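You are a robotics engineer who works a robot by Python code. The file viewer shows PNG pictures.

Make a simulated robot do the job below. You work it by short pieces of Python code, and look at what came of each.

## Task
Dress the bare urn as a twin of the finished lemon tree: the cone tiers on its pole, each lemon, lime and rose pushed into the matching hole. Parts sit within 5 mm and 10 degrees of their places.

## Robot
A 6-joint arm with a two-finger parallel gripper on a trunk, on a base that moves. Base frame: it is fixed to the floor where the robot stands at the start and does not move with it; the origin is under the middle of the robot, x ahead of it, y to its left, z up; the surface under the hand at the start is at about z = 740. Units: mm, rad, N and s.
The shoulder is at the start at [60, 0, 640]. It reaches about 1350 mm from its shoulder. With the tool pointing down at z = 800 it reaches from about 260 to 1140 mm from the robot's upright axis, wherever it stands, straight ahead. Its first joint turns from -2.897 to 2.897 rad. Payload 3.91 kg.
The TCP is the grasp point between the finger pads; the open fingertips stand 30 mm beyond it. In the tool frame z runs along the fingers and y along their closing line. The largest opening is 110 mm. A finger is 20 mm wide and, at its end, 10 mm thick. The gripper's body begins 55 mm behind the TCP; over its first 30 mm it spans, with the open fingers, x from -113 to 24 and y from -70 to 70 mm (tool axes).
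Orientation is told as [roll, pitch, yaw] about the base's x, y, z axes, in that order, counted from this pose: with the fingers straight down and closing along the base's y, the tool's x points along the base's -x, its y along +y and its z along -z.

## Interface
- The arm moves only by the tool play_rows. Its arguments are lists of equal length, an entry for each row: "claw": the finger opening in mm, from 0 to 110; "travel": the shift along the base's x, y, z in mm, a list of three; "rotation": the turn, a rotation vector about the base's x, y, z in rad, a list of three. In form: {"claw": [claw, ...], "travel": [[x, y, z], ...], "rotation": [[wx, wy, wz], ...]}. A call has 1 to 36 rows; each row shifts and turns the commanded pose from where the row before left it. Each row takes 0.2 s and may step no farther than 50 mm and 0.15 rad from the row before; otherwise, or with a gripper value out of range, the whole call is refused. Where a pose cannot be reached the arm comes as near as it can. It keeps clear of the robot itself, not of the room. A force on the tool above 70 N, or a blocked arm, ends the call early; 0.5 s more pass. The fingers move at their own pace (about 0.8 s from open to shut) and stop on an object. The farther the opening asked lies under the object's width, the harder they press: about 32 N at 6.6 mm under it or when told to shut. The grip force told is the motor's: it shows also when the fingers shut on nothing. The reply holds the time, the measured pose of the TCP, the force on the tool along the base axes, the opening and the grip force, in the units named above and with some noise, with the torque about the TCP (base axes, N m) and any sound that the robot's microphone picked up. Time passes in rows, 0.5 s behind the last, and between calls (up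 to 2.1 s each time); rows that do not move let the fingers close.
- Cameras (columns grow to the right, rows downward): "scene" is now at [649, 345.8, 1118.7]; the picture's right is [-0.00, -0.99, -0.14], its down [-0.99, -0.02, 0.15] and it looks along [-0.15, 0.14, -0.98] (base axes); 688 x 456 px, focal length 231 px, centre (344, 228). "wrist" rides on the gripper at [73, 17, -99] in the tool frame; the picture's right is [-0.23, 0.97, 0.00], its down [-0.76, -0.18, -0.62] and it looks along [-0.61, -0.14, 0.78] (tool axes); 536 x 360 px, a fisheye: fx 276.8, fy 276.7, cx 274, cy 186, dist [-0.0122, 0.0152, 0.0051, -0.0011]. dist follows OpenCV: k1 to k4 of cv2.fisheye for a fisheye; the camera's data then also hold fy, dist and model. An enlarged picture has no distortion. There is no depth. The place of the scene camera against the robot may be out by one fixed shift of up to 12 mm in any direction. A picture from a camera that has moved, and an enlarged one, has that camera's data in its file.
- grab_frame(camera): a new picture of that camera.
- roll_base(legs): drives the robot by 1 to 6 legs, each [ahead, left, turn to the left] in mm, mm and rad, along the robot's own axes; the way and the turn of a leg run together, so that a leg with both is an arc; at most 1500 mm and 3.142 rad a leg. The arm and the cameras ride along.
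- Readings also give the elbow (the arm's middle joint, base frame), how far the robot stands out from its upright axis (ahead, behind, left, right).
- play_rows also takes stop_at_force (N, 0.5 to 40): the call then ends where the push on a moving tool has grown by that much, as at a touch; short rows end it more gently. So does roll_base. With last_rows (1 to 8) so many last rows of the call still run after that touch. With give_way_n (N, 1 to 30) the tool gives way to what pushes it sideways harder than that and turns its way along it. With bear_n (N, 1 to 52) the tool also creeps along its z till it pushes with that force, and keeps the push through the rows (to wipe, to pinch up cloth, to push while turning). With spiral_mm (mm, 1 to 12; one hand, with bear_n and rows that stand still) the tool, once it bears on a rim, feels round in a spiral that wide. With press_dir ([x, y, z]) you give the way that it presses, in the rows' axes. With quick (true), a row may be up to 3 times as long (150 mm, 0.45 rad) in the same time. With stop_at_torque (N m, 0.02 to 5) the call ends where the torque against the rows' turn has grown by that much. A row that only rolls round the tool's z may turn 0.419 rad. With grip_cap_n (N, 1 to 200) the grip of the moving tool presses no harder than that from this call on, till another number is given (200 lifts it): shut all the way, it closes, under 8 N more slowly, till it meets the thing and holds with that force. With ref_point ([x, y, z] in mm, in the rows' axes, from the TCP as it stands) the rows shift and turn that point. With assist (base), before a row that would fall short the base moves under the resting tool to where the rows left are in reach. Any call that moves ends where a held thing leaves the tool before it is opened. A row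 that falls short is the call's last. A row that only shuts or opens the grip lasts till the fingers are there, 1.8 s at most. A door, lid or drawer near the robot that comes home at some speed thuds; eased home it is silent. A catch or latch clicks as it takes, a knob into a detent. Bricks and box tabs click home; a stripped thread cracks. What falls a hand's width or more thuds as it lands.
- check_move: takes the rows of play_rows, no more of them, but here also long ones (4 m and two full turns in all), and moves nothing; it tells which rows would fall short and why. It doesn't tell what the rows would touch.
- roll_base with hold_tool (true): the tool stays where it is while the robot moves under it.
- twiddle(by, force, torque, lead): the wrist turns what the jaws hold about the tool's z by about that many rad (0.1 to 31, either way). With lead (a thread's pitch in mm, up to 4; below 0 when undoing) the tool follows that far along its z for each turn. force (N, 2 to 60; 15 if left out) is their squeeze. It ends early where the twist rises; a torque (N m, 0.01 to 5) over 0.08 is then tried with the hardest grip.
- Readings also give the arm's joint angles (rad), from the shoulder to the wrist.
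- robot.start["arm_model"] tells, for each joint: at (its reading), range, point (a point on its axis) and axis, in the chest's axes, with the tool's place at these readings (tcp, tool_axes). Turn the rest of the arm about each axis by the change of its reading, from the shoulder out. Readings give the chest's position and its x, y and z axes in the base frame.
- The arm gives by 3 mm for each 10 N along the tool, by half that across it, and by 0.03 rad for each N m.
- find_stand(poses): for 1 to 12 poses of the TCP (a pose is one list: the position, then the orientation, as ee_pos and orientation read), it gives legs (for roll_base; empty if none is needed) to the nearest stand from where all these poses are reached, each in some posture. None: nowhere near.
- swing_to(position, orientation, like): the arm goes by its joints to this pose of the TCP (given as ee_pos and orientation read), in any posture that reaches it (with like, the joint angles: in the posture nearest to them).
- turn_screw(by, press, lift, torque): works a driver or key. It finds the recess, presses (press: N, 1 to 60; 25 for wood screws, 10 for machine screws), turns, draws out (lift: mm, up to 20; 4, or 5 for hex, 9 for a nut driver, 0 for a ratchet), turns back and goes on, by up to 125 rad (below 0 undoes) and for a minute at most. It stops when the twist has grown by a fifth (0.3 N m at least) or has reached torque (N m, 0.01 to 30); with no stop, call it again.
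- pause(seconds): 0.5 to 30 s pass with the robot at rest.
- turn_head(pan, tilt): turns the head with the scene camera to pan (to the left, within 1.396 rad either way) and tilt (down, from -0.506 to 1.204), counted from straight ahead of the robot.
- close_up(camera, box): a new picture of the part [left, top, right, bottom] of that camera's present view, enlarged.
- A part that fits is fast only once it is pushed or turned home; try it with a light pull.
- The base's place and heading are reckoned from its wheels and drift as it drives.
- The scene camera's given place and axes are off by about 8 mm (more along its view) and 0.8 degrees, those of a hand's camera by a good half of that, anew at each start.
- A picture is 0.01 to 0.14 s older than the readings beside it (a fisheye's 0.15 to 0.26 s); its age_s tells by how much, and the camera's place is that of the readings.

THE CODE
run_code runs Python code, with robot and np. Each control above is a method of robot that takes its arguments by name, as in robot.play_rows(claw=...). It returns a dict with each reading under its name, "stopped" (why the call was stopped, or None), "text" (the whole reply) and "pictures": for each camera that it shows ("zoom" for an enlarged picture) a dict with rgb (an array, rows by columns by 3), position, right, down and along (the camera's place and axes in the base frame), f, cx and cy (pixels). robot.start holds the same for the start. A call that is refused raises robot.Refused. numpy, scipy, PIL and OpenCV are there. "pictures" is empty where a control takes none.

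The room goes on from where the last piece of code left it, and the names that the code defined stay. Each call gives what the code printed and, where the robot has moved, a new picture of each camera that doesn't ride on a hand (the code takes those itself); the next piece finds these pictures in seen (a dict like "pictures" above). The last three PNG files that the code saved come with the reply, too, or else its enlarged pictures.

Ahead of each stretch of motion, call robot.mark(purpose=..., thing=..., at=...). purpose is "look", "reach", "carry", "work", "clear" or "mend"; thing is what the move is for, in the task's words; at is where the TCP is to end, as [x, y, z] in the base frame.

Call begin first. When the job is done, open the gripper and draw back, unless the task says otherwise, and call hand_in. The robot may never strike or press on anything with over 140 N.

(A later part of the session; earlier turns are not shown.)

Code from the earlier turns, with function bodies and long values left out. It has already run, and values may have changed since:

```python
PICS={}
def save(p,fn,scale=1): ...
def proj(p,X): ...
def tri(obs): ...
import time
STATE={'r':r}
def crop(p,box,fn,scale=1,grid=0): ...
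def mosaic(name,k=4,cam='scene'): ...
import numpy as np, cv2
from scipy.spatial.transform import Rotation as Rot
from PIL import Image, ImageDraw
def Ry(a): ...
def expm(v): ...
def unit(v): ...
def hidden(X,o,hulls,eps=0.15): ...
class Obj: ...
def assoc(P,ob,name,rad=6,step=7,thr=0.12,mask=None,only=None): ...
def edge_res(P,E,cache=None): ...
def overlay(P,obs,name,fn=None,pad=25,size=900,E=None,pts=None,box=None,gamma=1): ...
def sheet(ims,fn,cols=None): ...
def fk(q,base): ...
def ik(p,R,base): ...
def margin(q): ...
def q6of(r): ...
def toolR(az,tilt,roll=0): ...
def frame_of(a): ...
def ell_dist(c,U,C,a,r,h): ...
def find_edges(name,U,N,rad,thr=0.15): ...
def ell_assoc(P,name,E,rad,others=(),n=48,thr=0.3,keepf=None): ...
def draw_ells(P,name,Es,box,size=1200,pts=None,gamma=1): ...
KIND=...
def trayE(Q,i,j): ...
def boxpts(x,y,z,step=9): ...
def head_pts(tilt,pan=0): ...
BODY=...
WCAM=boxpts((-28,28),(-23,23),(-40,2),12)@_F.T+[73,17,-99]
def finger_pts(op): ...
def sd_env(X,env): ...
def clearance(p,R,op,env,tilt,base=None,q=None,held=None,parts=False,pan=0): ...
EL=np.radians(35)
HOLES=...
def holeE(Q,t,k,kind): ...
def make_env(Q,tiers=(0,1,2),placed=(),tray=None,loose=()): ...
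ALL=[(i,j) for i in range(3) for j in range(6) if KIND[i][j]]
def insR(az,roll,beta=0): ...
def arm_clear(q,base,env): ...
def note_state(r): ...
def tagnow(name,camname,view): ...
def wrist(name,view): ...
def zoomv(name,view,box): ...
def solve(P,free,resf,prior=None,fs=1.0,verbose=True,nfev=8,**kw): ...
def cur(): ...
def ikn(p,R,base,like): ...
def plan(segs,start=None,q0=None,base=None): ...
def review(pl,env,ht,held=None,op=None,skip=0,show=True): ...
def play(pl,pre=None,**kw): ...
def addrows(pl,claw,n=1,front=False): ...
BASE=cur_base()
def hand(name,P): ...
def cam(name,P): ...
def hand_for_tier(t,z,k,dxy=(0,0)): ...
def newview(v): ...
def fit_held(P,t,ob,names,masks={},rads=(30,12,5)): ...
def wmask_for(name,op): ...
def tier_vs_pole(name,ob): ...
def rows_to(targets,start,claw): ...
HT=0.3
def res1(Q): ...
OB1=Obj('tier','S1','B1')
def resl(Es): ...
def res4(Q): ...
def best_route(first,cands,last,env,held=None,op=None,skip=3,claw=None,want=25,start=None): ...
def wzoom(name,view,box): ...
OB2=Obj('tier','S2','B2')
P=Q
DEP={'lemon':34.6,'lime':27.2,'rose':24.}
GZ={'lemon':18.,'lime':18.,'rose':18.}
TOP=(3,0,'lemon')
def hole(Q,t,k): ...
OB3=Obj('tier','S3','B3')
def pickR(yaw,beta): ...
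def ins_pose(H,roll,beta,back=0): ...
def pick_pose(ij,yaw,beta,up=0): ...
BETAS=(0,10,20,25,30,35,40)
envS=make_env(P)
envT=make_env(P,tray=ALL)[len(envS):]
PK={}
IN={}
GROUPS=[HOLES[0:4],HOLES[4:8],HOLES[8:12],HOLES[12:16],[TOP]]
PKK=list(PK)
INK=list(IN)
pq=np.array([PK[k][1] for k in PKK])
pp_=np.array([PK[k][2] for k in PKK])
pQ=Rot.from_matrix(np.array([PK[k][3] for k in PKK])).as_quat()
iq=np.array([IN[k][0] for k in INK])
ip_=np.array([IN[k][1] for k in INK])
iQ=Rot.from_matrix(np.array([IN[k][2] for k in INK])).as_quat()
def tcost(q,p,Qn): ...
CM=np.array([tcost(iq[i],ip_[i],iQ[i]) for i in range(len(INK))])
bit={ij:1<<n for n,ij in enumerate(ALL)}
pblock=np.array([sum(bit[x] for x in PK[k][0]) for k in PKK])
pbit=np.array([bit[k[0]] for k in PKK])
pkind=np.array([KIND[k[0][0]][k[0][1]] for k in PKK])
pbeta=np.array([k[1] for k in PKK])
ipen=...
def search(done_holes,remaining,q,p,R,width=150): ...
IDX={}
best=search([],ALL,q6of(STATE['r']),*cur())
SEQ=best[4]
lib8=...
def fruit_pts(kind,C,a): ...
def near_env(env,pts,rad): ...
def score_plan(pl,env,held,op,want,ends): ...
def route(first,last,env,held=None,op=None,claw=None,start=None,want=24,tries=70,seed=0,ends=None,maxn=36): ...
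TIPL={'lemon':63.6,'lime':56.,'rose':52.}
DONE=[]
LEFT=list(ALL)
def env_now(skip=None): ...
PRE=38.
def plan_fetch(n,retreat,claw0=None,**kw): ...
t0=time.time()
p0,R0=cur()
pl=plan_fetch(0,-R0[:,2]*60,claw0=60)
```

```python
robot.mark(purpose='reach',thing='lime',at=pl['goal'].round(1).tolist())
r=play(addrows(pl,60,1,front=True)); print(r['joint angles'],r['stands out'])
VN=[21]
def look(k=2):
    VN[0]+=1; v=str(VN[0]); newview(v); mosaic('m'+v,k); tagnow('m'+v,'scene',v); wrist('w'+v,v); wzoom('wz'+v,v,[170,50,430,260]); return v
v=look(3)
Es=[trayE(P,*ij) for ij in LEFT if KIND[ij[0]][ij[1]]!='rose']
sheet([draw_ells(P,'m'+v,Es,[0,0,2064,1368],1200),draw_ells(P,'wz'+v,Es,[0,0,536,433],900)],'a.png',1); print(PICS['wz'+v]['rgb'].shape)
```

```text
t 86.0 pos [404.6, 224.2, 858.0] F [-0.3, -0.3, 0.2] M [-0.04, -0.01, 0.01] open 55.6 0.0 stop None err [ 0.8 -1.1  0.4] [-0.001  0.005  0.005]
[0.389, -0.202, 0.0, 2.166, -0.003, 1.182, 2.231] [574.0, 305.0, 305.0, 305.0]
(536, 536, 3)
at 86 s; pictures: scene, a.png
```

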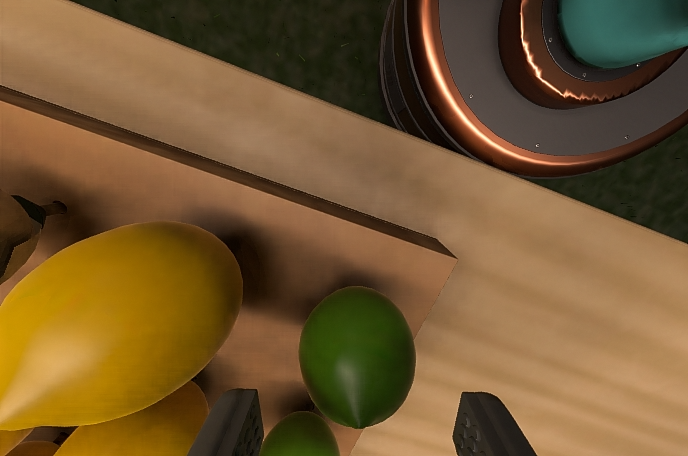

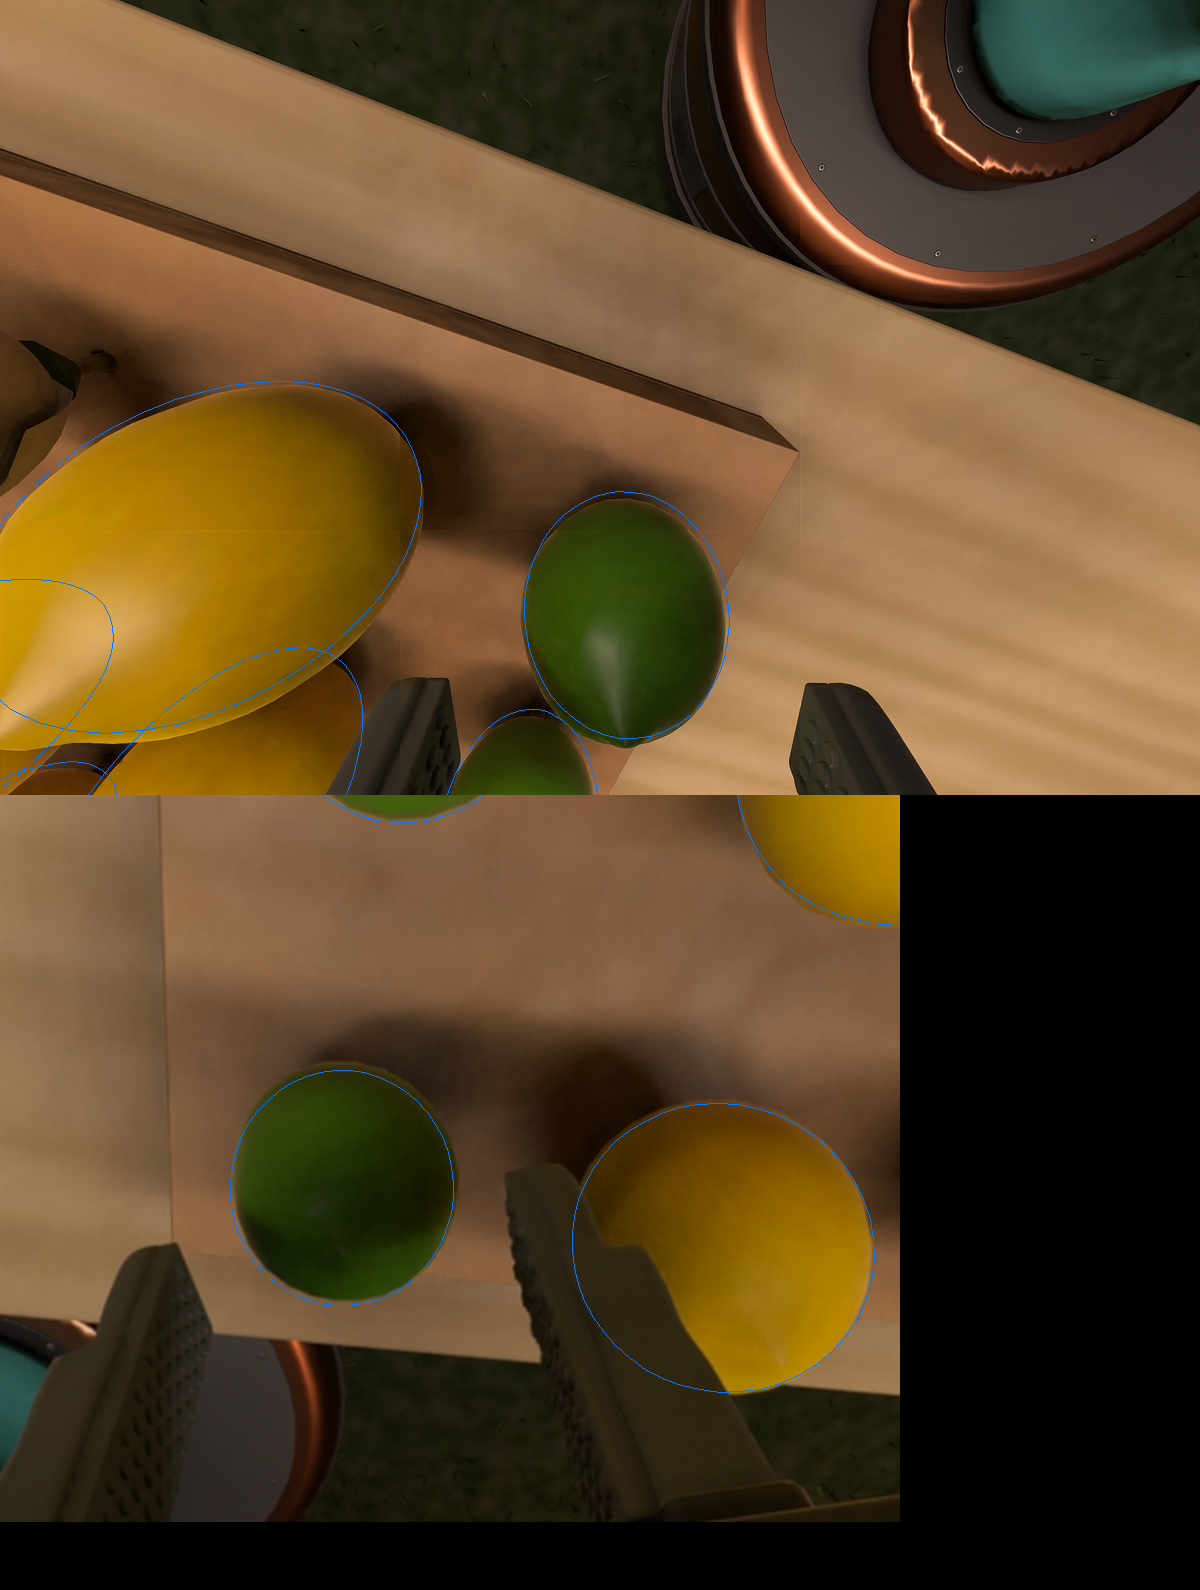

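```python
lib9 = r'''
def hand_mask(name,grow=5,fingers=True):
    c=cam(name,P); pos,R=hand(name,P); H,W=PICS[name]['rgb'].shape[:2]; M=np.zeros((H,W),np.uint8); op=PICS[name]['open']
    parts=[]
    for sg in(1,-1):
        parts+=[boxpts((-10,10),(op/2-.5,op/2+11.5),(6,30),12)*[1,sg,1],boxpts((-11,11),(op/2-.5,op/2+19),(-55,9),12)*[1,sg,1]]
    if not fingers: parts=[]
    if PICS[name]['cam']=='wrist': parts.append(boxpts((-24,25),(-70,70),(-70,-54),8))
    for X in parts:
        X=X@R.T+pos; X=X[(X-c['position'])@c['along']>4]
        if len(X)>2: cv2.fillConvexPoly(M,cv2.convexHull(np.clip(proj(c,X),-5000,8000).astype(np.int32)),1)
    return cv2.dilate(M,np.ones((2*grow+1,2*grow+1),np.uint8))>0
def inmask(M,U):
    H,W=M.shape; x=np.clip(U[:,0].astype(int),0,W-1); y=np.clip(U[:,1].astype(int),0,H-1); return M[y,x]
def pxmm(name,X):
    c=cam(name,P); return c['f']/max((X-c['position'])@c['along'],10)
def sil_points(Q,name,E,mm,others=(),n=72,M=None):
    rad=max(2.,mm*pxmm(name,E[0])); M=hand_mask(name) if M is None else M
    return ell_assoc(Q,name,E,rad,others,n=n,thr=0.12,keepf=lambda X,U:((X-E[0])@E[1]<0.8*E[3])&~inmask(M,U))
def fit_loose(v,kind,C0,a0,others=(),shape=False,mms=(3,1.5,0.7)):
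    names=['m'+v,'wz'+v]; Q=dict(P); Q['C']=np.array(C0,float); Ms={n:hand_mask(n) for n in names}; cams={n:cam(n,P) for n in names}
    for mm in mms:
        S=[(n,sil_points(Q,n,(Q['C'],a0,*Q[kind][:2]),mm,others,M=Ms[n])) for n in names]
        f=lambda q:[ell_dist(cams[n],U,q['C'],a0,*q[kind][:2])/pxmm(n,C0)/0.15 for n,U in S if len(U)]
        Q=solve(Q,['C']+([kind] if shape else []),f,{'C':(C0,4),kind:(P[kind],np.array([1,1,.01]))},verbose=False,fs=max(1,mm*2))
    print('fit',kind,'shift',(Q['C']-C0).round(2),'n',[len(U) for n,U in S],'med mm',[round(float(np.median(np.abs(x)))*0.15,2) for x in f(Q)],Q[kind][:2].round(2) if shape else '')
    return Q['C'],Q[kind]
'''
open('lib9.py','w').write(lib9); exec(lib9)
E=trayE(P,2,0); C,sh=fit_loose(v,'lime',E[0],E[1],shape=True)
E2=trayE(P,2,1); C2,sh2=fit_loose(v,'lemon',E2[0],E2[1],shape=True)
sheet([draw_ells(P,'m'+v,[(C,E[1],*sh[:2]),(C2,E[1],*sh2[:2])],[0,600,1400,1368],1200,pts=[C+[0,0,30],C2+[0,0,40]],gamma=0.7),draw_ells(P,'wz'+v,[(C,E[1],*sh[:2]),(C2,E[1],*sh2[:2])],[100,120,536,400],1200,pts=[C+[0,0,30],C2+[0,0,40]],gamma=0.7)],'a.png',1)
```

```text
fit lime shift [1.88 0.11 0.52] n [61, 72] med mm [0.1, 0.16] [22.45 25.7 ]
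fit lemon shift [0.1  1.59 1.6 ] n [55, 39] med mm [0.11, 0.11] [26.63 32.52]
at 86 s; pictures: a.png
```

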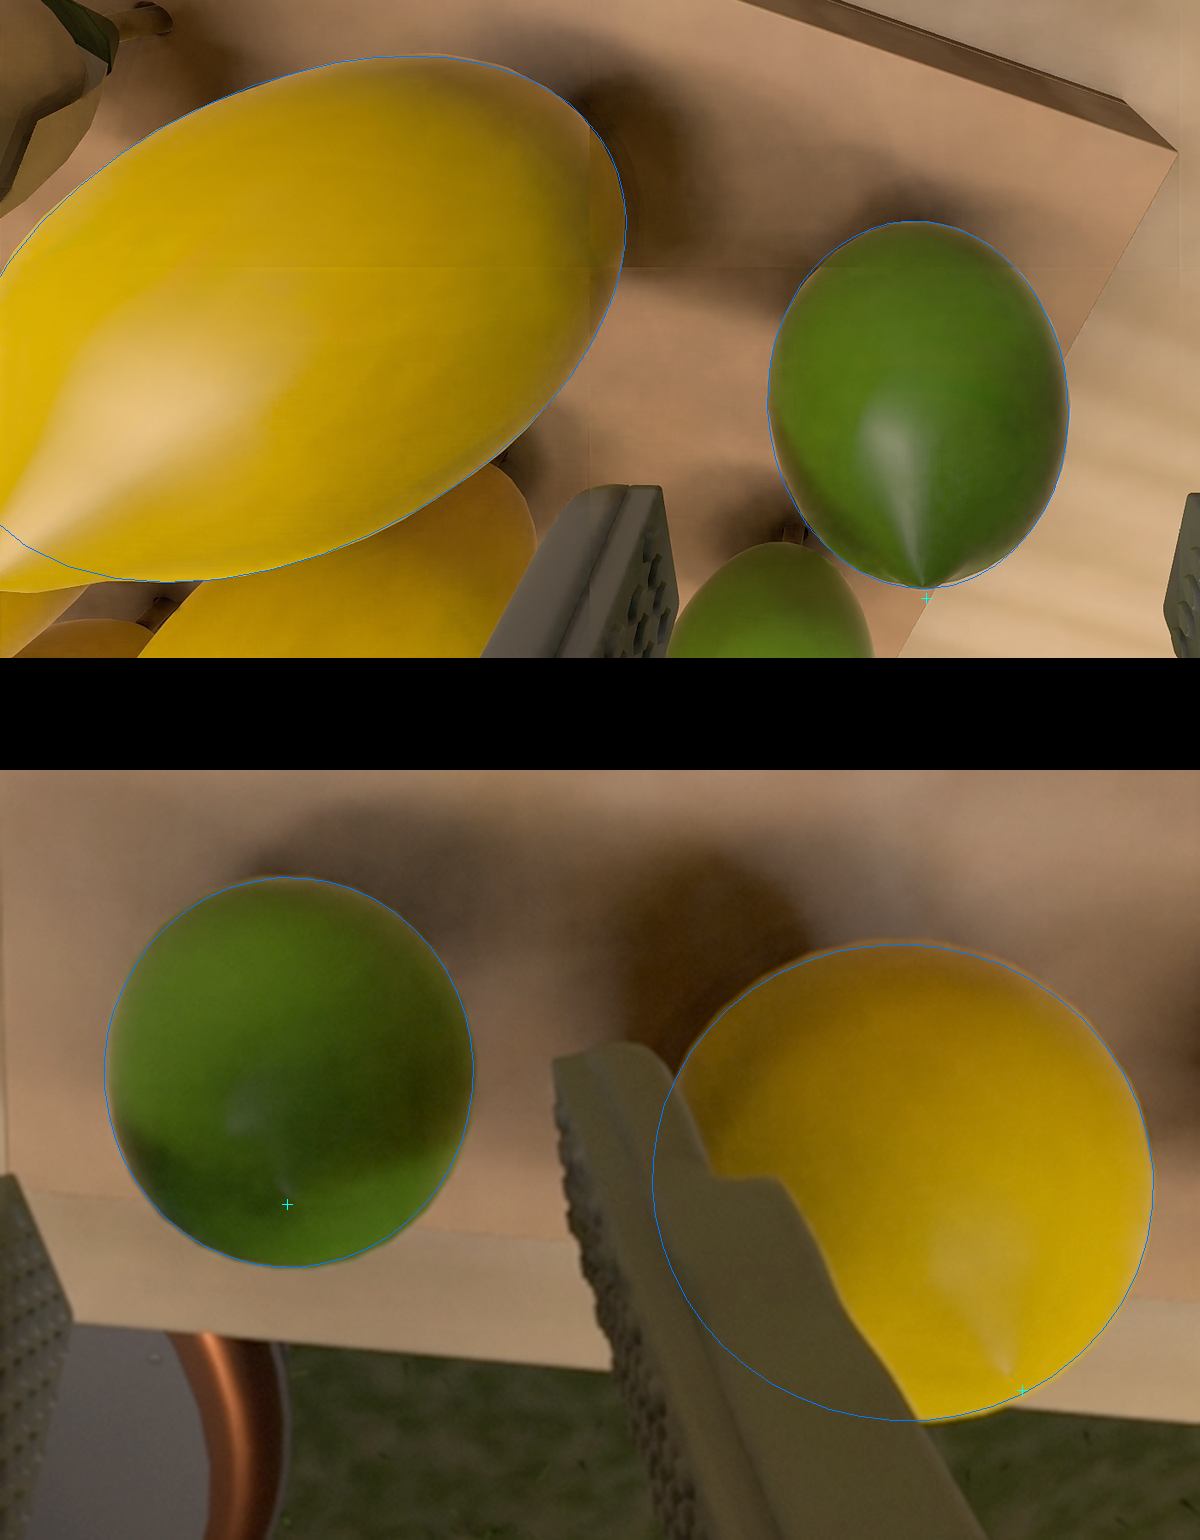

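```python
def cat(*pls):
    o=dict(pls[-1])
    for k in('travel','rotation','claw'): o[k]=np.concatenate([p[k] for p in pls])
    o['n']=len(o['claw']); return o
def still(claw,n=1): return dict(travel=np.zeros((n,3)),rotation=np.zeros((n,3)),claw=np.full(n,float(claw)),n=n)
(ij,beta,yaw),(H,_,roll)=SEQ[0]; kind=H[2]; Rg=pickR(np.radians(yaw),np.radians(beta)); pg=C-Rg[:,2]*GZ[kind]
d1=plan([dict(p=pg,R=Rg,mode='L',v=90,ramp=0.4)]); d1['claw'][:]=56
up=plan([dict(p=pg+[0,0,50],R=Rg,mode='L',v=80,ramp=0.4)],start=(pg,Rg)); up['claw'][:]=38
r=play(cat(d1,still(56,1),still(38,1),up)); LEFT.remove(ij)
v=look(3)
Ch=cur()[0]+cur()[1][:,2]*18; Ch,_=fit_loose(v,'lime',Ch,np.array([0,0,1.])); pos,R_=hand('m'+v,P); print('in tool',(Ch-pos)@R_)
u=proj(cam('m'+v,P),Ch-[0,0,45])[0]/3; zoomv('z'+v,v,[u[0]-57,u[1]-45,u[0]+57,u[1]+31])
sheet([draw_ells(P,'m'+v,[(Ch,E[1],*P['lime'][:2])],[0,0,2064,1368],1000,gamma=0.7),draw_ells(P,'z'+v,[(Ch,E[1],*P['lime'][:2])],[0,0,688,456],1000,pts=[Ch-[0,0,z] for z in(45,50,55,60)],gamma=0.6)],'a.png',1); save(PICS['wz'+v],'b.png',1.5)
```

```text
t 89.3 pos [406.4, 227.0, 869.7] F [0.2, -0.4, -1.0] M [0.01, -0.01, 0.01] open 41.2 15.4 stop None err [ 0.8  1.6 -0.5] [-0.002  0.001 -0.002]
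fit lime shift [-1.75 -0.09  0.91] n [23, 38] med mm [0.17, 0.09] 
in tool [-1.562 -0.788 17.089]
at 89 s; pictures: scene, a.png, b.png
```

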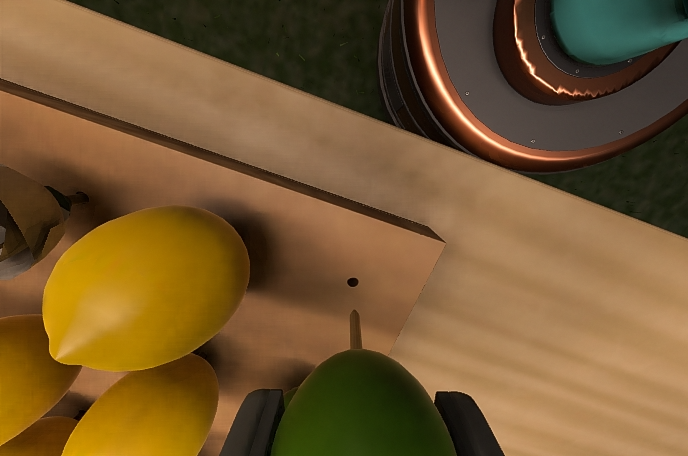

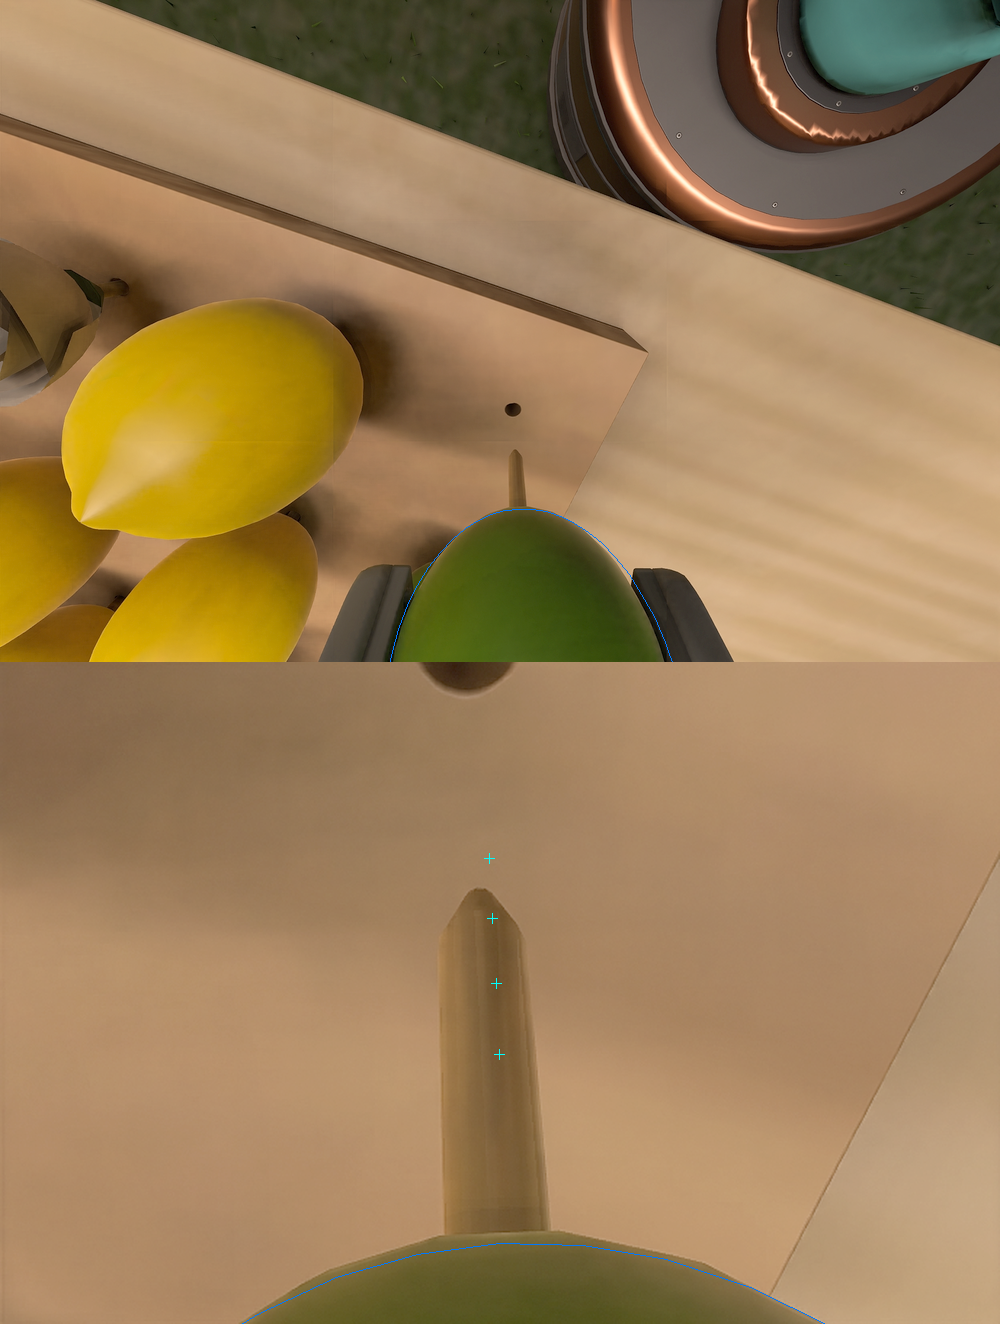

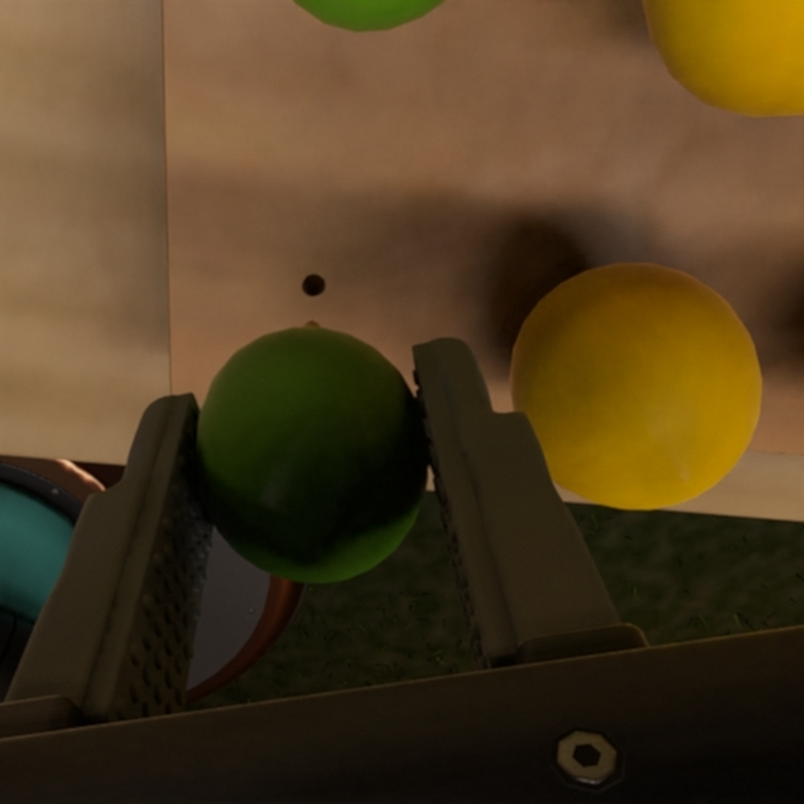

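```python
c=cam('w'+v,P); u=proj(c,Ch-[0,0,57])[0]; print(u); wzoom('wt'+v,v,[u[0]-30,u[1]-30,u[0]+30,u[1]+30])
u=proj(cam('wt'+v,P),Ch-[0,0,57])[0]; print(u)
u2=proj(cam('z'+v,P),Ch-[0,0,57])[0]
def gam(im,g=0.6): return Image.fromarray((255*(np.array(im)/255)**g).astype(np.uint8))
sheet([gam(crop('wt'+v,[u[0]-70,u[1]-70,u[0]+70,u[1]+70],None,5,20)),gam(crop('z'+v,[u2[0]-70,u2[1]-50,u2[0]+70,u2[1]+90],None,5,20))],'a.png')
```

```text
[274.708 116.25 ]
[267.931 276.73 ]
at 89 s; pictures: a.png
```

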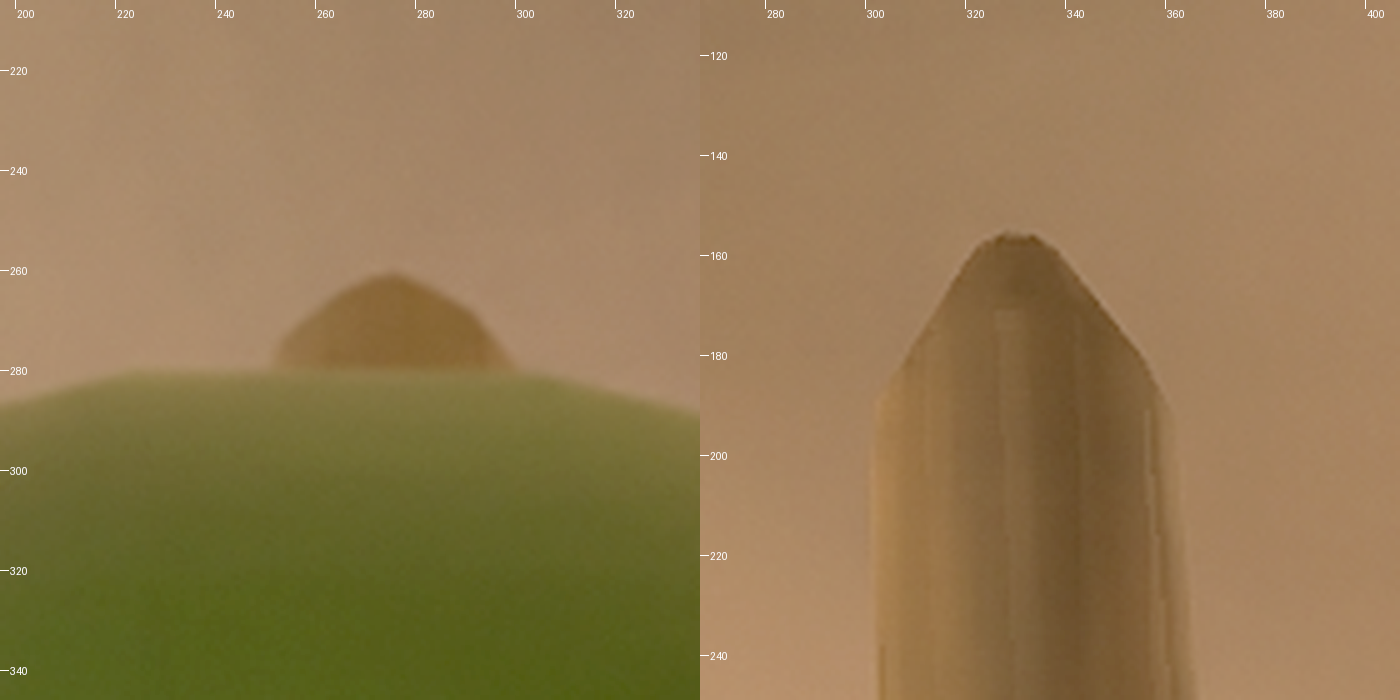

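```python
T,res=tri([(cam('z'+v,P),330,165),(cam('wt'+v,P),275.5,272)]); pos,R_=hand('m'+v,P)
print('tip',T,res,'tool',(T-pos)@R_,'L',np.linalg.norm(T-Ch),'dir',unit(T-Ch),'pick dia',59/pxmm('z'+v,T+[0,0,5]))
HF={'C':(Ch-pos)@R_,'T':(T-pos)@R_}
TIPL['lime']=float(np.linalg.norm(T-Ch)); TIPL['lemon']=TIPL['lime']+7.4
def align(a,b):
    w=np.cross(a,b); s_=np.linalg.norm(w); return expm(w/max(s_,1e-9)*np.arctan2(s_,a@b))
def aim(H,Rnom,gap,HF,h=None,a=None):
    if h is None: h,a,_=hole(P,*H[:2])
    d=unit(HF['T']-HF['C']); R=align(Rnom@d,-a)@Rnom
    return h+a*gap-R@HF['T'],R
GAP=7.
def plan_carry(n,HF,start,lift,**kw):
    _,(H,beta,roll)=SEQ[n]; kind=H[2]; _,Rn=ins_pose(H,np.radians(roll),np.radians(beta)); p1,R1=aim(H,Rn,GAP,HF); h,a,_=hole(P,*H[:2])
    p0,R0=start; held=fruit_pts(kind,HF['C'],unit(HF['C']-HF['T'])); env=env_now(skip=SEQ[n][0][0])
    pl=route([dict(p=p0+[0,0,lift],R=R0,mode='L',v=150,ramp=0.5)],[dict(p=p1+a*30,R=R1),dict(p=p1,R=R1,mode='L',v=80,lap=0.45,ramp=0.45)],env,held=held,op=2*P[kind][0]-2,start=start,ends=[p0,p1-a*(GAP+30)],**kw)
    pl['goal']=p1-a*(GAP+30); return pl
pl=plan_carry(0,HF,cur(),40); review(pl,env_now(),HT,held=fruit_pts('lime',HF['C'],unit(HF['C']-HF['T'])),op=43)
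print(np.array([p for p,R in pl['poses']]).round())
```

```text
tip [405.3 226.4 795.8] [0.1, 0.1] tool [-1.105 -0.102 73.902] L 56.819503277795945 dir [ 0.012 -0.008 -1.   ] pick dia 4.421022283785628
route rows 14 worst [2.5, 'held', 'tier0', 14, 4.5] margin,q6,dq,len (0.11, np.float64(0.75), np.float64(0.1), 426) via None C
rows 14 margin 0.11 q6min 0.75 dq 0.10 {'finger': (24.0, 'tray(2, 1)', 0), 'body': (76.0, 'tray(2, 1)', 0), 'wcam': (105.0, 'tier2', 14), 'head': (56.9, 'tray(2, 1)', 0), 'held': (4.5, 'tier0', 14), 'upper': (261.8, 'table', 0), 'fore': (183.2, 'tray(2, 1)', 0)}
[[406. 227. 870.]
 [405. 230. 879.]
 [399. 248. 907.]
 [388. 282. 916.]
 [375. 320. 920.]
 [362. 358. 924.]
 [349. 397. 929.]
 [336. 435. 933.]
 [322. 473. 937.]
 [309. 511. 942.]
 [297. 549. 946.]
 [289. 576. 947.]
 [291. 593. 941.]
 [297. 602. 934.]
 [298. 604. 932.]]
at 89 s; pictures: none, as the robot has not moved
```

```python
GRIP={'lime':34.,'lemon':42.}
pl['claw'][:]=GRIP['lime']
robot.mark(purpose='carry',thing='lime',at=pl['goal'].round(1).tolist())
r=play(pl); print(r['joint angles'])
def look_hole(H,HF):
    v=look(2); pos,R=hand('m'+v,P); h,a,_=hole(P,*H[:2]); T=pos+R@HF['T']
    u=proj(cam('m'+v,P),(h+T)/2)[0]/2; u=np.clip(u,[69,46],[688-69,456-46]); zoomv('z'+v,v,[u[0]-69,u[1]-45.7,u[0]+69,u[1]+45.7])
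    u=proj(cam('w'+v,P),(h+T)/2)[0]; wzoom('wt'+v,v,[u[0]-45,u[1]-45,u[0]+45,u[1]+45]); return v
v=look_hole(H,HF)
def show_hole(v,H,HF,fn='a.png'):
    pos,R=hand('m'+v,P); h,a,_=hole(P,*H[:2]); T=pos+R@HF['T']; obs=[OB1,OB2,OB3]; pts=[h,T]
    ims=[overlay(P,obs,'m'+v,box=[0,0,1376,912],size=750,pts=pts,gamma=0.7),overlay(P,obs,'z'+v,box=[0,0,688,456],size=750,pts=pts,gamma=0.7),overlay(P,obs,'wz'+v,box=[0,0,536,536],size=497,pts=pts,gamma=0.7),overlay(P,obs,'wt'+v,box=[0,0,536,536],size=497,pts=pts,gamma=0.7)]
    sheet(ims,fn,2)
show_hole(v,H,HF)
```

```text
t 93.2 pos [297.1, 604.2, 933.6] F [-0.1, 0.3, -0.6] M [-0.02, 0.02, -0.02] open 40.0 28.2 stop None err [-0.9  0.3  1.2] [ 0.003 -0.002 -0.005]
[-0.29, -0.618, 0.0, 2.454, 0.941, 0.74, 1.881]
at 93 s; pictures: scene, a.png
```

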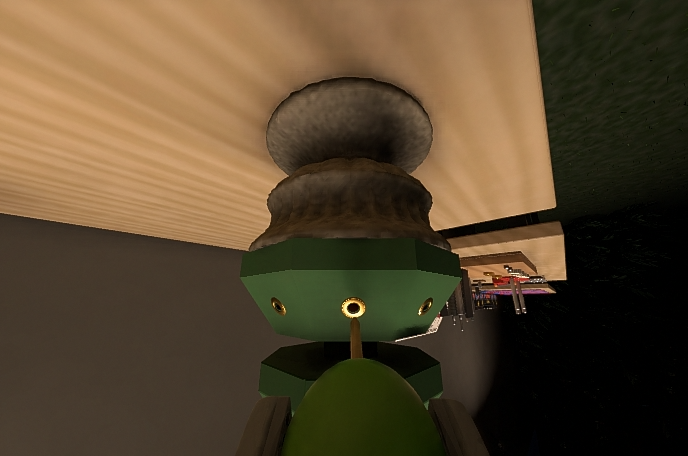

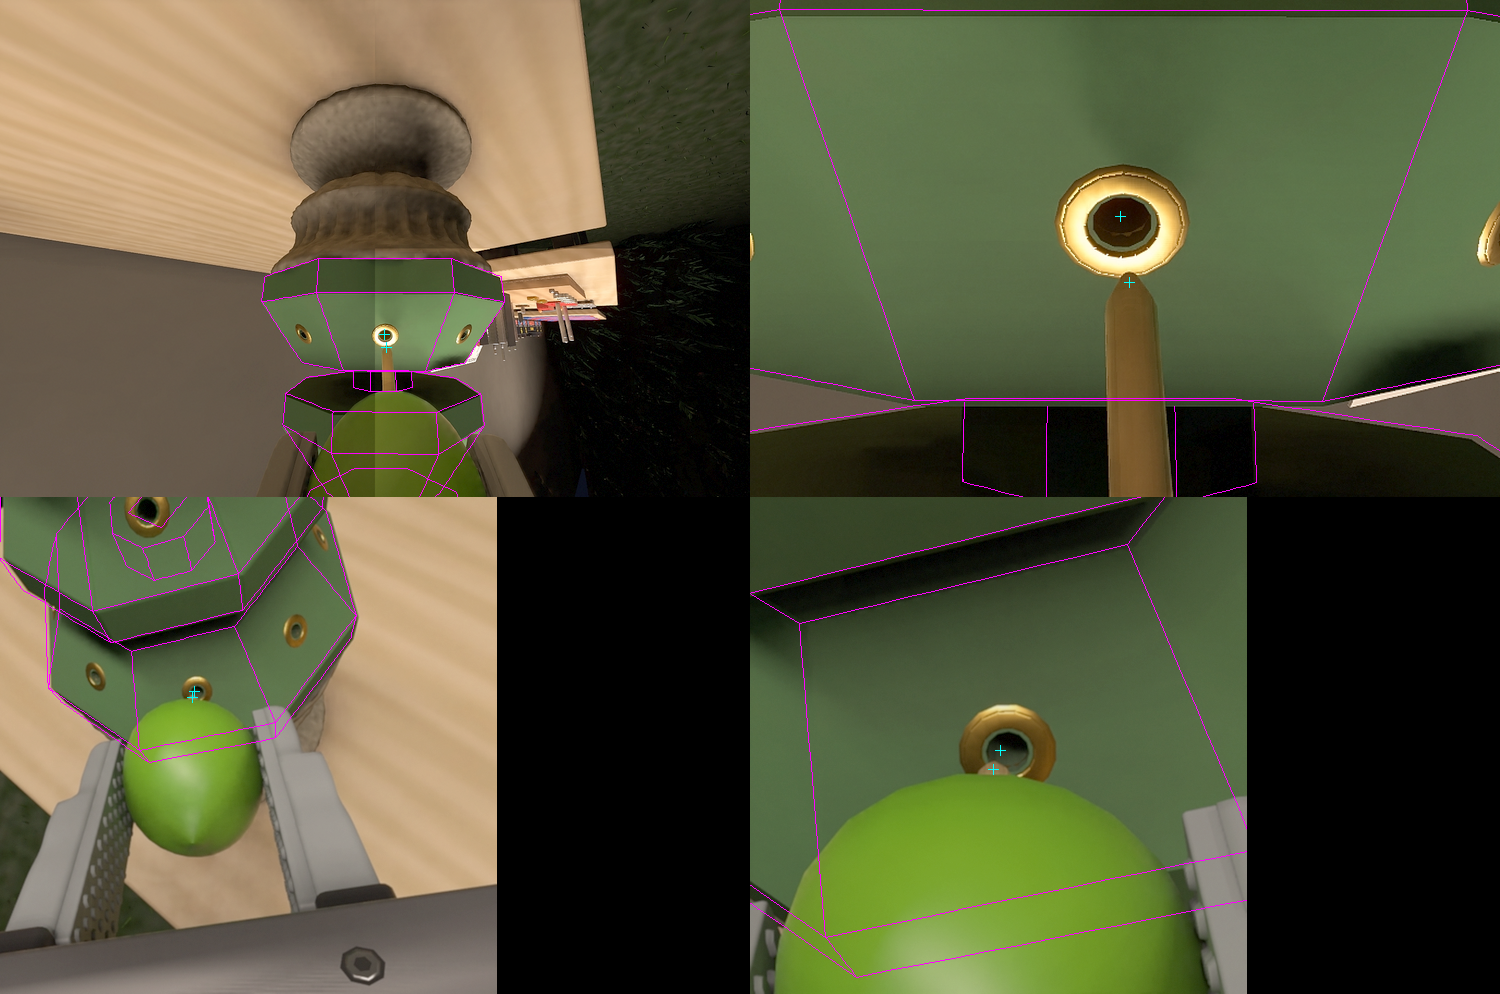

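```python
lib10 = r'''
def occluded(c,X,ells,obs,Q,grow=1.5):
    o=c['position']; out=np.zeros(len(X),bool)
    for C,a,r,h in ells:
        Mi=np.linalg.inv(frame_of(a)*(np.array([r,r,h])+grow)); A=(X-C)@Mi.T; B=Mi@(o-C); D=B-A
        t=np.clip(-(A*D).sum(1)/(D*D).sum(1),0,1); out|=np.linalg.norm(A+t[:,None]*D,axis=1)<1
    for ob in obs:
        R,t=ob.Rt(Q); out|=hidden((X-t)@R,R.T@(o-t),ob.hulls(Q),eps=-1.0)
    return out
def assoc_occ(Q,ob,name,rad,ells,obs,M,step=14):
    E=assoc(Q,ob,name,rad=rad,step=step,thr=0.08); o=E[2]
    if len(o)==0: return E
    A,B=ob.segs(Q,name); k=o[:,0].astype(int); X=A[k]+o[:,1:2]*(B[k]-A[k])
    return (ob,name,o[~occluded(cam(name,Q),X,ells,obs,Q)&~inmask(M,o[:,2:4])])
def ring_pts(h,a,prof):
    F=frame_of(a); t=np.arange(32)*np.pi/16
    return np.concatenate([h+a*z+r*(np.cos(t)[:,None]*F[:,0]+np.sin(t)[:,None]*F[:,1]) for r,z in prof])
EYE=[(6.37,0.),(6.37,0.5)]
def pick_model(C,T):
    d=unit(T-C); ph=np.linspace(0.35,1.57,5)
    return ring_pts(T,d,[(2.21,-30),(2.21,-3.6)]+[(0.8*np.cos(x),0.8*np.sin(x)) for x in ph])
def hull_assoc(name,c,X,mm,Xref,ells,M=None,n=40,thr=0.12,keep=None,extra=None):
    U=proj(c,X); idx=cv2.convexHull(U.astype(np.float32),returnPoints=False)[:,0]; Hh=U[idx]; Hx=X[idx]; cen=Hh.mean(0)
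    seg=np.roll(Hh,-1,0)-Hh; sx=np.roll(Hx,-1,0)-Hx; ln=np.linalg.norm(seg,axis=1); cum=np.concatenate([[0],np.cumsum(ln)])
    s=(np.arange(n)+.5)/n*cum[-1]; k=np.clip(np.searchsorted(cum,s)-1,0,len(ln)-1); f=((s-cum[k])/ln[k])[:,None]
    u=Hh[k]+f*seg[k]; x=Hx[k]+f*sx[k]; N=np.stack([seg[k,1],-seg[k,0]],1)/ln[k,None]; N*=np.sign(((u-cen)*N).sum(1))[:,None]
    ok=~occluded(c,x,ells,[],None,grow=0.5+0.3*mm)
    if M is not None: ok&=~inmask(M,u)
    if keep is not None: ok&=keep(x)
    if extra is not None: ok&=extra(u)
    rad=max(2,mm*c['f']/((Xref-c['position'])@c['along'])); out=[]
    for uu,nn in zip(u[ok],N[ok]):
        e=find_edges(name,[uu],[nn],rad,thr)
        if len(e): out.append([*e[0],*nn])
    return np.array(out).reshape(-1,4)
def hull_res(c,X,O,Xref):
    if len(O)==0: return np.zeros(0)
    U=proj(c,X); return ((O[:,:2]*O[:,2:]).sum(1)-(O[:,2:]@U.T).max(1))/(c['f']/((Xref-c['position'])@c['along']))
def outside_hull(c,X,px):
    Hh=cv2.convexHull(proj(c,X).astype(np.float32)); return lambda U:np.array([cv2.pointPolygonTest(Hh,(float(a),float(b)),True)<-px for a,b in U])
def placed_ells(): return [holeE(P,*x) for x in DONE]
def fit_held_fruit(v,kind,HF,tipobs=None,mms=(2.2,1.2,0.6,0.35)):
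    pos,R=hand('m'+v,P); Q=dict(P); C0=pos+R@HF['C']; d0=R@unit(HF['T']-HF['C']); F=frame_of(d0); L=TIPL[kind]
    Q['C']=C0.copy(); Q['d']=np.zeros(2); r,h=P[kind][:2]
    dd=lambda q:unit(d0+F[:,:2]@q['d']); TT=lambda q:q['C']+L*dd(q)
    sn=['m'+v,'wz'+v] if kind!='rose' else []; pn=['z'+v,'wt'+v]; cams={n:cam(n,P) for n in sn+pn}; Ms={n:hand_mask(n) for n in sn+pn}
    if tipobs:
        Q=solve(Q,['d'],lambda q:[proj(cams[n+v],TT(q))[0]-u for n,u in tipobs],verbose=False,fs=50); mms=mms[1:]
    for mm in mms:
        E=(Q['C'],-dd(Q),r,h); S=[(n,sil_points(Q,n,E,min(mm,1.6)+0.2,M=Ms[n],n=96)) for n in sn]
        K=[(n,hull_assoc(n,cams[n],pick_model(Q['C'],TT(Q)),mm,TT(Q),[E],Ms[n],n=110,keep=lambda x:(x-TT(Q))@dd(Q)>-22)) for n in pn]
        f=lambda q:[ell_dist(cams[n],U,q['C'],-dd(q),r,h)/pxmm(n,C0)/0.2 for n,U in S if len(U)]+[hull_res(cams[n],pick_model(q['C'],TT(q)),O,TT(Q))/0.1 for n,O in K]
        Q=solve(Q,['C','d'],f,{'C':(C0,2),'d':(0,0.04)},verbose=False,fs=max(1,mm*3))
    out={'C':(Q['C']-pos)@R,'T':(TT(Q)-pos)@R,'K':K}
    print('held C',out['C'].round(2),'T',out['T'].round(2),'moved',(out['T']-HF['T']).round(2),'n',[len(U) for n,U in S+K],'med',[round(float(np.median(np.abs(x))),1) for x in f(Q) if len(x)])
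    return out
def fit_hole(v,H,HF,h0=None,mms=(2,1,0.5)):
    t,k,kind=H; pos,R=hand('m'+v,P); C=pos+R@HF['C']; T=pos+R@HF['T']; E=(C,unit(C-T),*P[kind][:2]); ells=[E]+placed_ells()
    OBS=[OB1,OB2,OB3]; tt=min(t,2); key='B%d'%(tt+1); Q=dict(P); names=['m'+v,'wz'+v]; Ms={n:hand_mask(n) for n in names+['z'+v,'wt'+v]}
    for mm in(3,1.5,0.8):
        Es=[assoc_occ(Q,OBS[tt],n,max(2,mm*pxmm(n,T)),ells,[o for o in OBS if o is not OBS[tt]],Ms[n]) for n in names]
        Q=solve(Q,[key],lambda q:[edge_res(q,e)/pxmm(e[1],T)/0.2 for e in Es],{key:(P[key],np.array([2,2,2,.04]))},verbose=False,fs=max(1,2*mm))
    h,a,az=hole(Q,t,k); info='tier d %s yaw %+.1f n %s'%((Q[key]-P[key])[:3].round(1),np.degrees(Q[key][3]-P['TP'][3]),[len(e[2]) for e in Es])
    if t==3: h=h+(Q[key]-P[key])[:3]
    Q['h']=h.copy() if h0 is None else h0; pn=['z'+v,'wt'+v]; cams={n:cam(n,P) for n in pn}; K=[]
    if t<3:
        for mm in mms:
            K=[(n,hull_assoc(n,cams[n],ring_pts(Q['h'],a,EYE),mm,h,ells,Ms[n],n=48,thr=0.2,extra=outside_hull(cams[n],pick_model(C,T),6))) for n in pn]
            f=lambda q:[hull_res(cams[n],ring_pts(q['h'],a,EYE),O,h)/0.1 for n,O in K]
            Q=solve(Q,['h'],f,{'h':(h,0.5)},verbose=False,fs=max(1,3*mm))
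        info+=' ring d %s n %s med %s'%((Q['h']-h).round(2),[len(O) for n,O in K],[round(float(np.median(np.abs(x))),1) for x in f(Q) if len(x)])
    e=T-Q['h']; d=unit(T-C)
    print(info); print('gap %.1f side %s = %.2f mm, angle %.1f deg'%(e@a,(e-a*(e@a)).round(2),np.linalg.norm(e-a*(e@a)),np.degrees(np.arccos(-d@a))))
    return dict(h=Q['h'],a=a,Q=Q,K=K,key=key)
def show_fit(v,H,HF,HO,fn='a.png'):
    pos,R=hand('m'+v,P); C=pos+R@HF['C']; T=pos+R@HF['T']; E=(C,unit(C-T),*P[H[2]][:2]); ims=[]
    for n,sz in(('z'+v,24),('wt'+v,24),('m'+v,None),('wz'+v,None)):
        c=cam(n,P); Hh,W=PICS[n]['rgb'].shape[:2]
        if sz: u=proj(c,(T+HO['h'])/2)[0]; w=sz/2*pxmm(n,T); box=[u[0]-w,u[1]-w,u[0]+w,u[1]+w]
        else: box=[W/2-Hh*.35,Hh*.3,W/2+Hh*.35,Hh] if n[0]=='m' else [0,0,W,Hh]
        box=[int(b) for b in box]; im=draw_ells(P,n,[E] if H[2]!='rose' else [],box,400,gamma=0.7); sc=400/max(box[2]-box[0],box[3]-box[1]); d=ImageDraw.Draw(im); o=np.array(box[:2])
        for X,col in((pick_model(C,T),(255,0,0)),(ring_pts(HO['h'],HO['a'],EYE if H[0]<3 else [(3.0,0)]),(0,255,255))):
            U=(cv2.convexHull(proj(c,X).astype(np.float32))[:,0]-o)*sc; d.line([tuple(x) for x in U]+[tuple(U[0])],fill=col)
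        ims.append(im)
    sheet(ims,fn,4)
'''
open('lib10.py','w').write(lib10); exec(lib10)
t0=time.time(); HF=fit_held_fruit(v,kind,HF); HO=fit_hole(v,H,HF); show_fit(v,H,HF,HO); print(time.time()-t0)
```

```text
held C [-1.24  0.18 17.56] T [-0.98 -0.18 74.38] moved [ 0.13 -0.08  0.48] n [28, 36, 70, 4] med [0.8, 0.6, 0.5, 0.6]
tier d [ 0.5 -1.2  0.6] yaw -0.8 n [115, 67] ring d [ 0.57 -0.63  0.33] n [27, 29] med [2.1, 0.4]
gap 6.1 side [-1.    1.34  0.84] = 1.87 mm, angle 1.5 deg
0.5798361301422119
at 93 s; pictures: a.png
```

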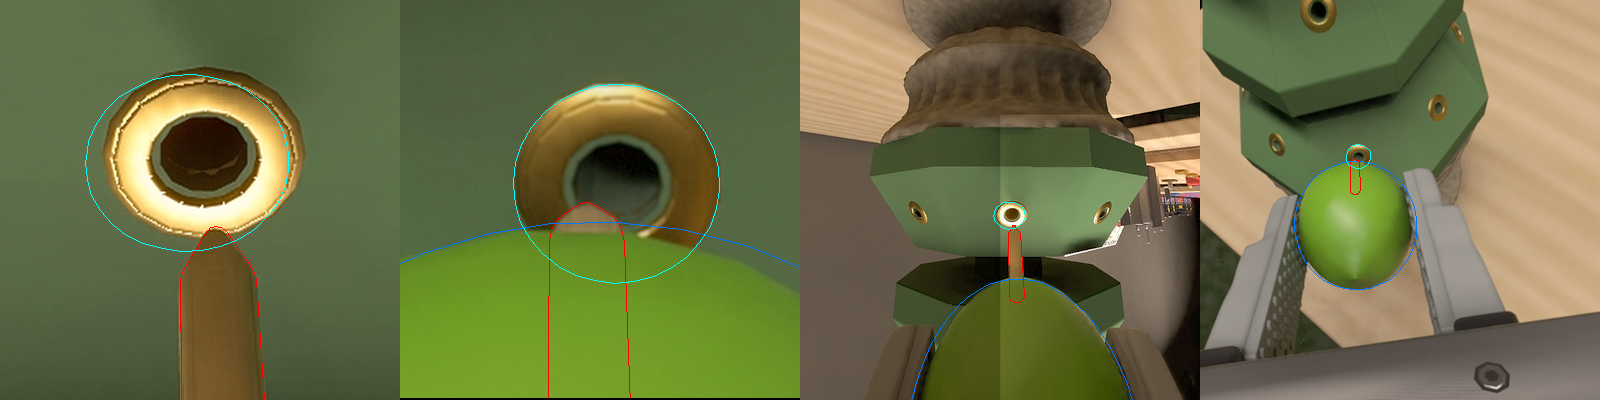

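```python
old=v; v=look_hole(H,HF)
for n in('wt','z'):
    a_,b_=[cv2.cvtColor(PICS[n+x]['rgb'],cv2.COLOR_RGB2GRAY).astype(np.float32) for x in(old,v)]
    print(n,PICS[n+old]['age_s'],PICS[n+v]['age_s'],PICS[n+old]['position'],PICS[n+v]['position'],PICS[n+old]['cx']-PICS[n+v]['cx'],PICS[n+old]['cy']-PICS[n+v]['cy'],cv2.phaseCorrelate(a_[:250],b_[:250]))
def redimg(name):
    k=name+'#r'
    if k not in PICS:
        x=cv2.GaussianBlur(PICS[name]['rgb'].astype(np.float32),(0,0),1.0); f=(x[...,0]-x[...,1])/(x[...,0]+x[...,1]+12)
        PICS[k]={'L':np.repeat(np.clip(f,-0.12,0.04)[...,None]*25,3,2)}
    return k
src=open('lib10.py').read().replace("K=[(n,hull_assoc(n,cams[n],ring_pts(Q['h']","K=[(n,hull_assoc(redimg(n),cams[n],ring_pts(Q['h']")
open('lib10.py','w').write(src); exec(src)
HF=fit_held_fruit(v,kind,HF); HO=fit_hole(v,H,HF); show_fit(v,H,HF,HO)
```

```text
wt 0.2 0.2 [ 291.1  564.2 1049.8] [ 291.1  564.2 1049.8] -0.6999999999999886 -0.39999999999997726 ((0.4362011341575567, 1.0602870190396771), 0.9315367974175347)
z 0.047 0.047 [267.7 556.9 879.7] [267.7 556.9 879.7] 0.5 -1.0 ((-0.5797613859448916, 0.9145038038664808), 0.9746800344679091)
held C [-1.25  0.3  17.69] T [-0.83 -0.19 74.5 ] moved [ 0.15 -0.01  0.12] n [28, 39, 69, 4] med [0.8, 0.6, 0.5, 3.0]
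tier d [ 0.5 -1.2  0.6] yaw -0.9 n [114, 66] ring d [-0.03  0.4  -0.16] n [44, 8] med [0.4, 3.0]
gap 6.7 side [-0.03  0.89  1.05] = 1.38 mm, angle 1.6 deg
at 93 s; pictures: a.png
```

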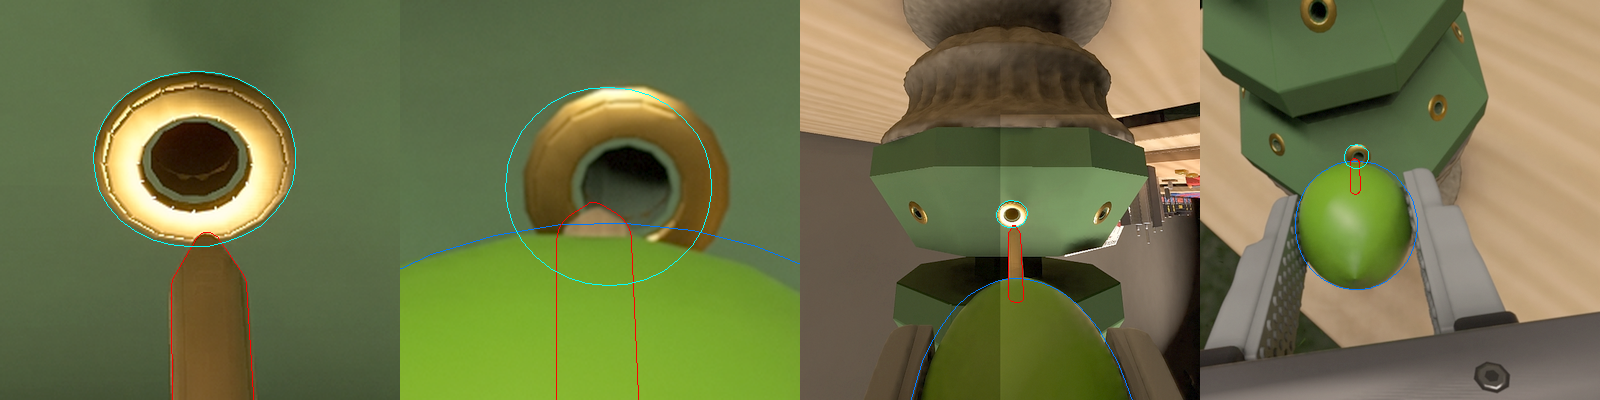

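```python
r=note_state(robot.pause(seconds=0.5)); print(r['ee_pos'],r['orientation'],r['joint angles'],r.get('mean force'))
v=look_hole(H,HF); HF=fit_held_fruit(v,kind,HF); HO=fit_hole(v,H,HF); show_fit(v,H,HF,HO)
```

```text
[297.2, 604.1, 933.5] [-0.012, 0.955, -2.129] [-0.29, -0.618, 0.0, 2.454, 0.941, 0.74, 1.881] [-0.22, -0.14, -0.38]
held C [-1.19  0.34 17.64] T [-0.89 -0.2  74.45] moved [-0.07 -0.01 -0.05] n [27, 38, 71, 4] med [0.7, 0.6, 0.6, 2.0]
tier d [ 0.1 -0.5  0.6] yaw -0.5 n [115, 69] ring d [ 0.2   0.17 -0.08] n [43, 29] med [0.3, 0.4]
gap 6.9 side [-0.02  0.62  0.73] = 0.96 mm, angle 1.4 deg
at 94 s; pictures: scene, a.png
```

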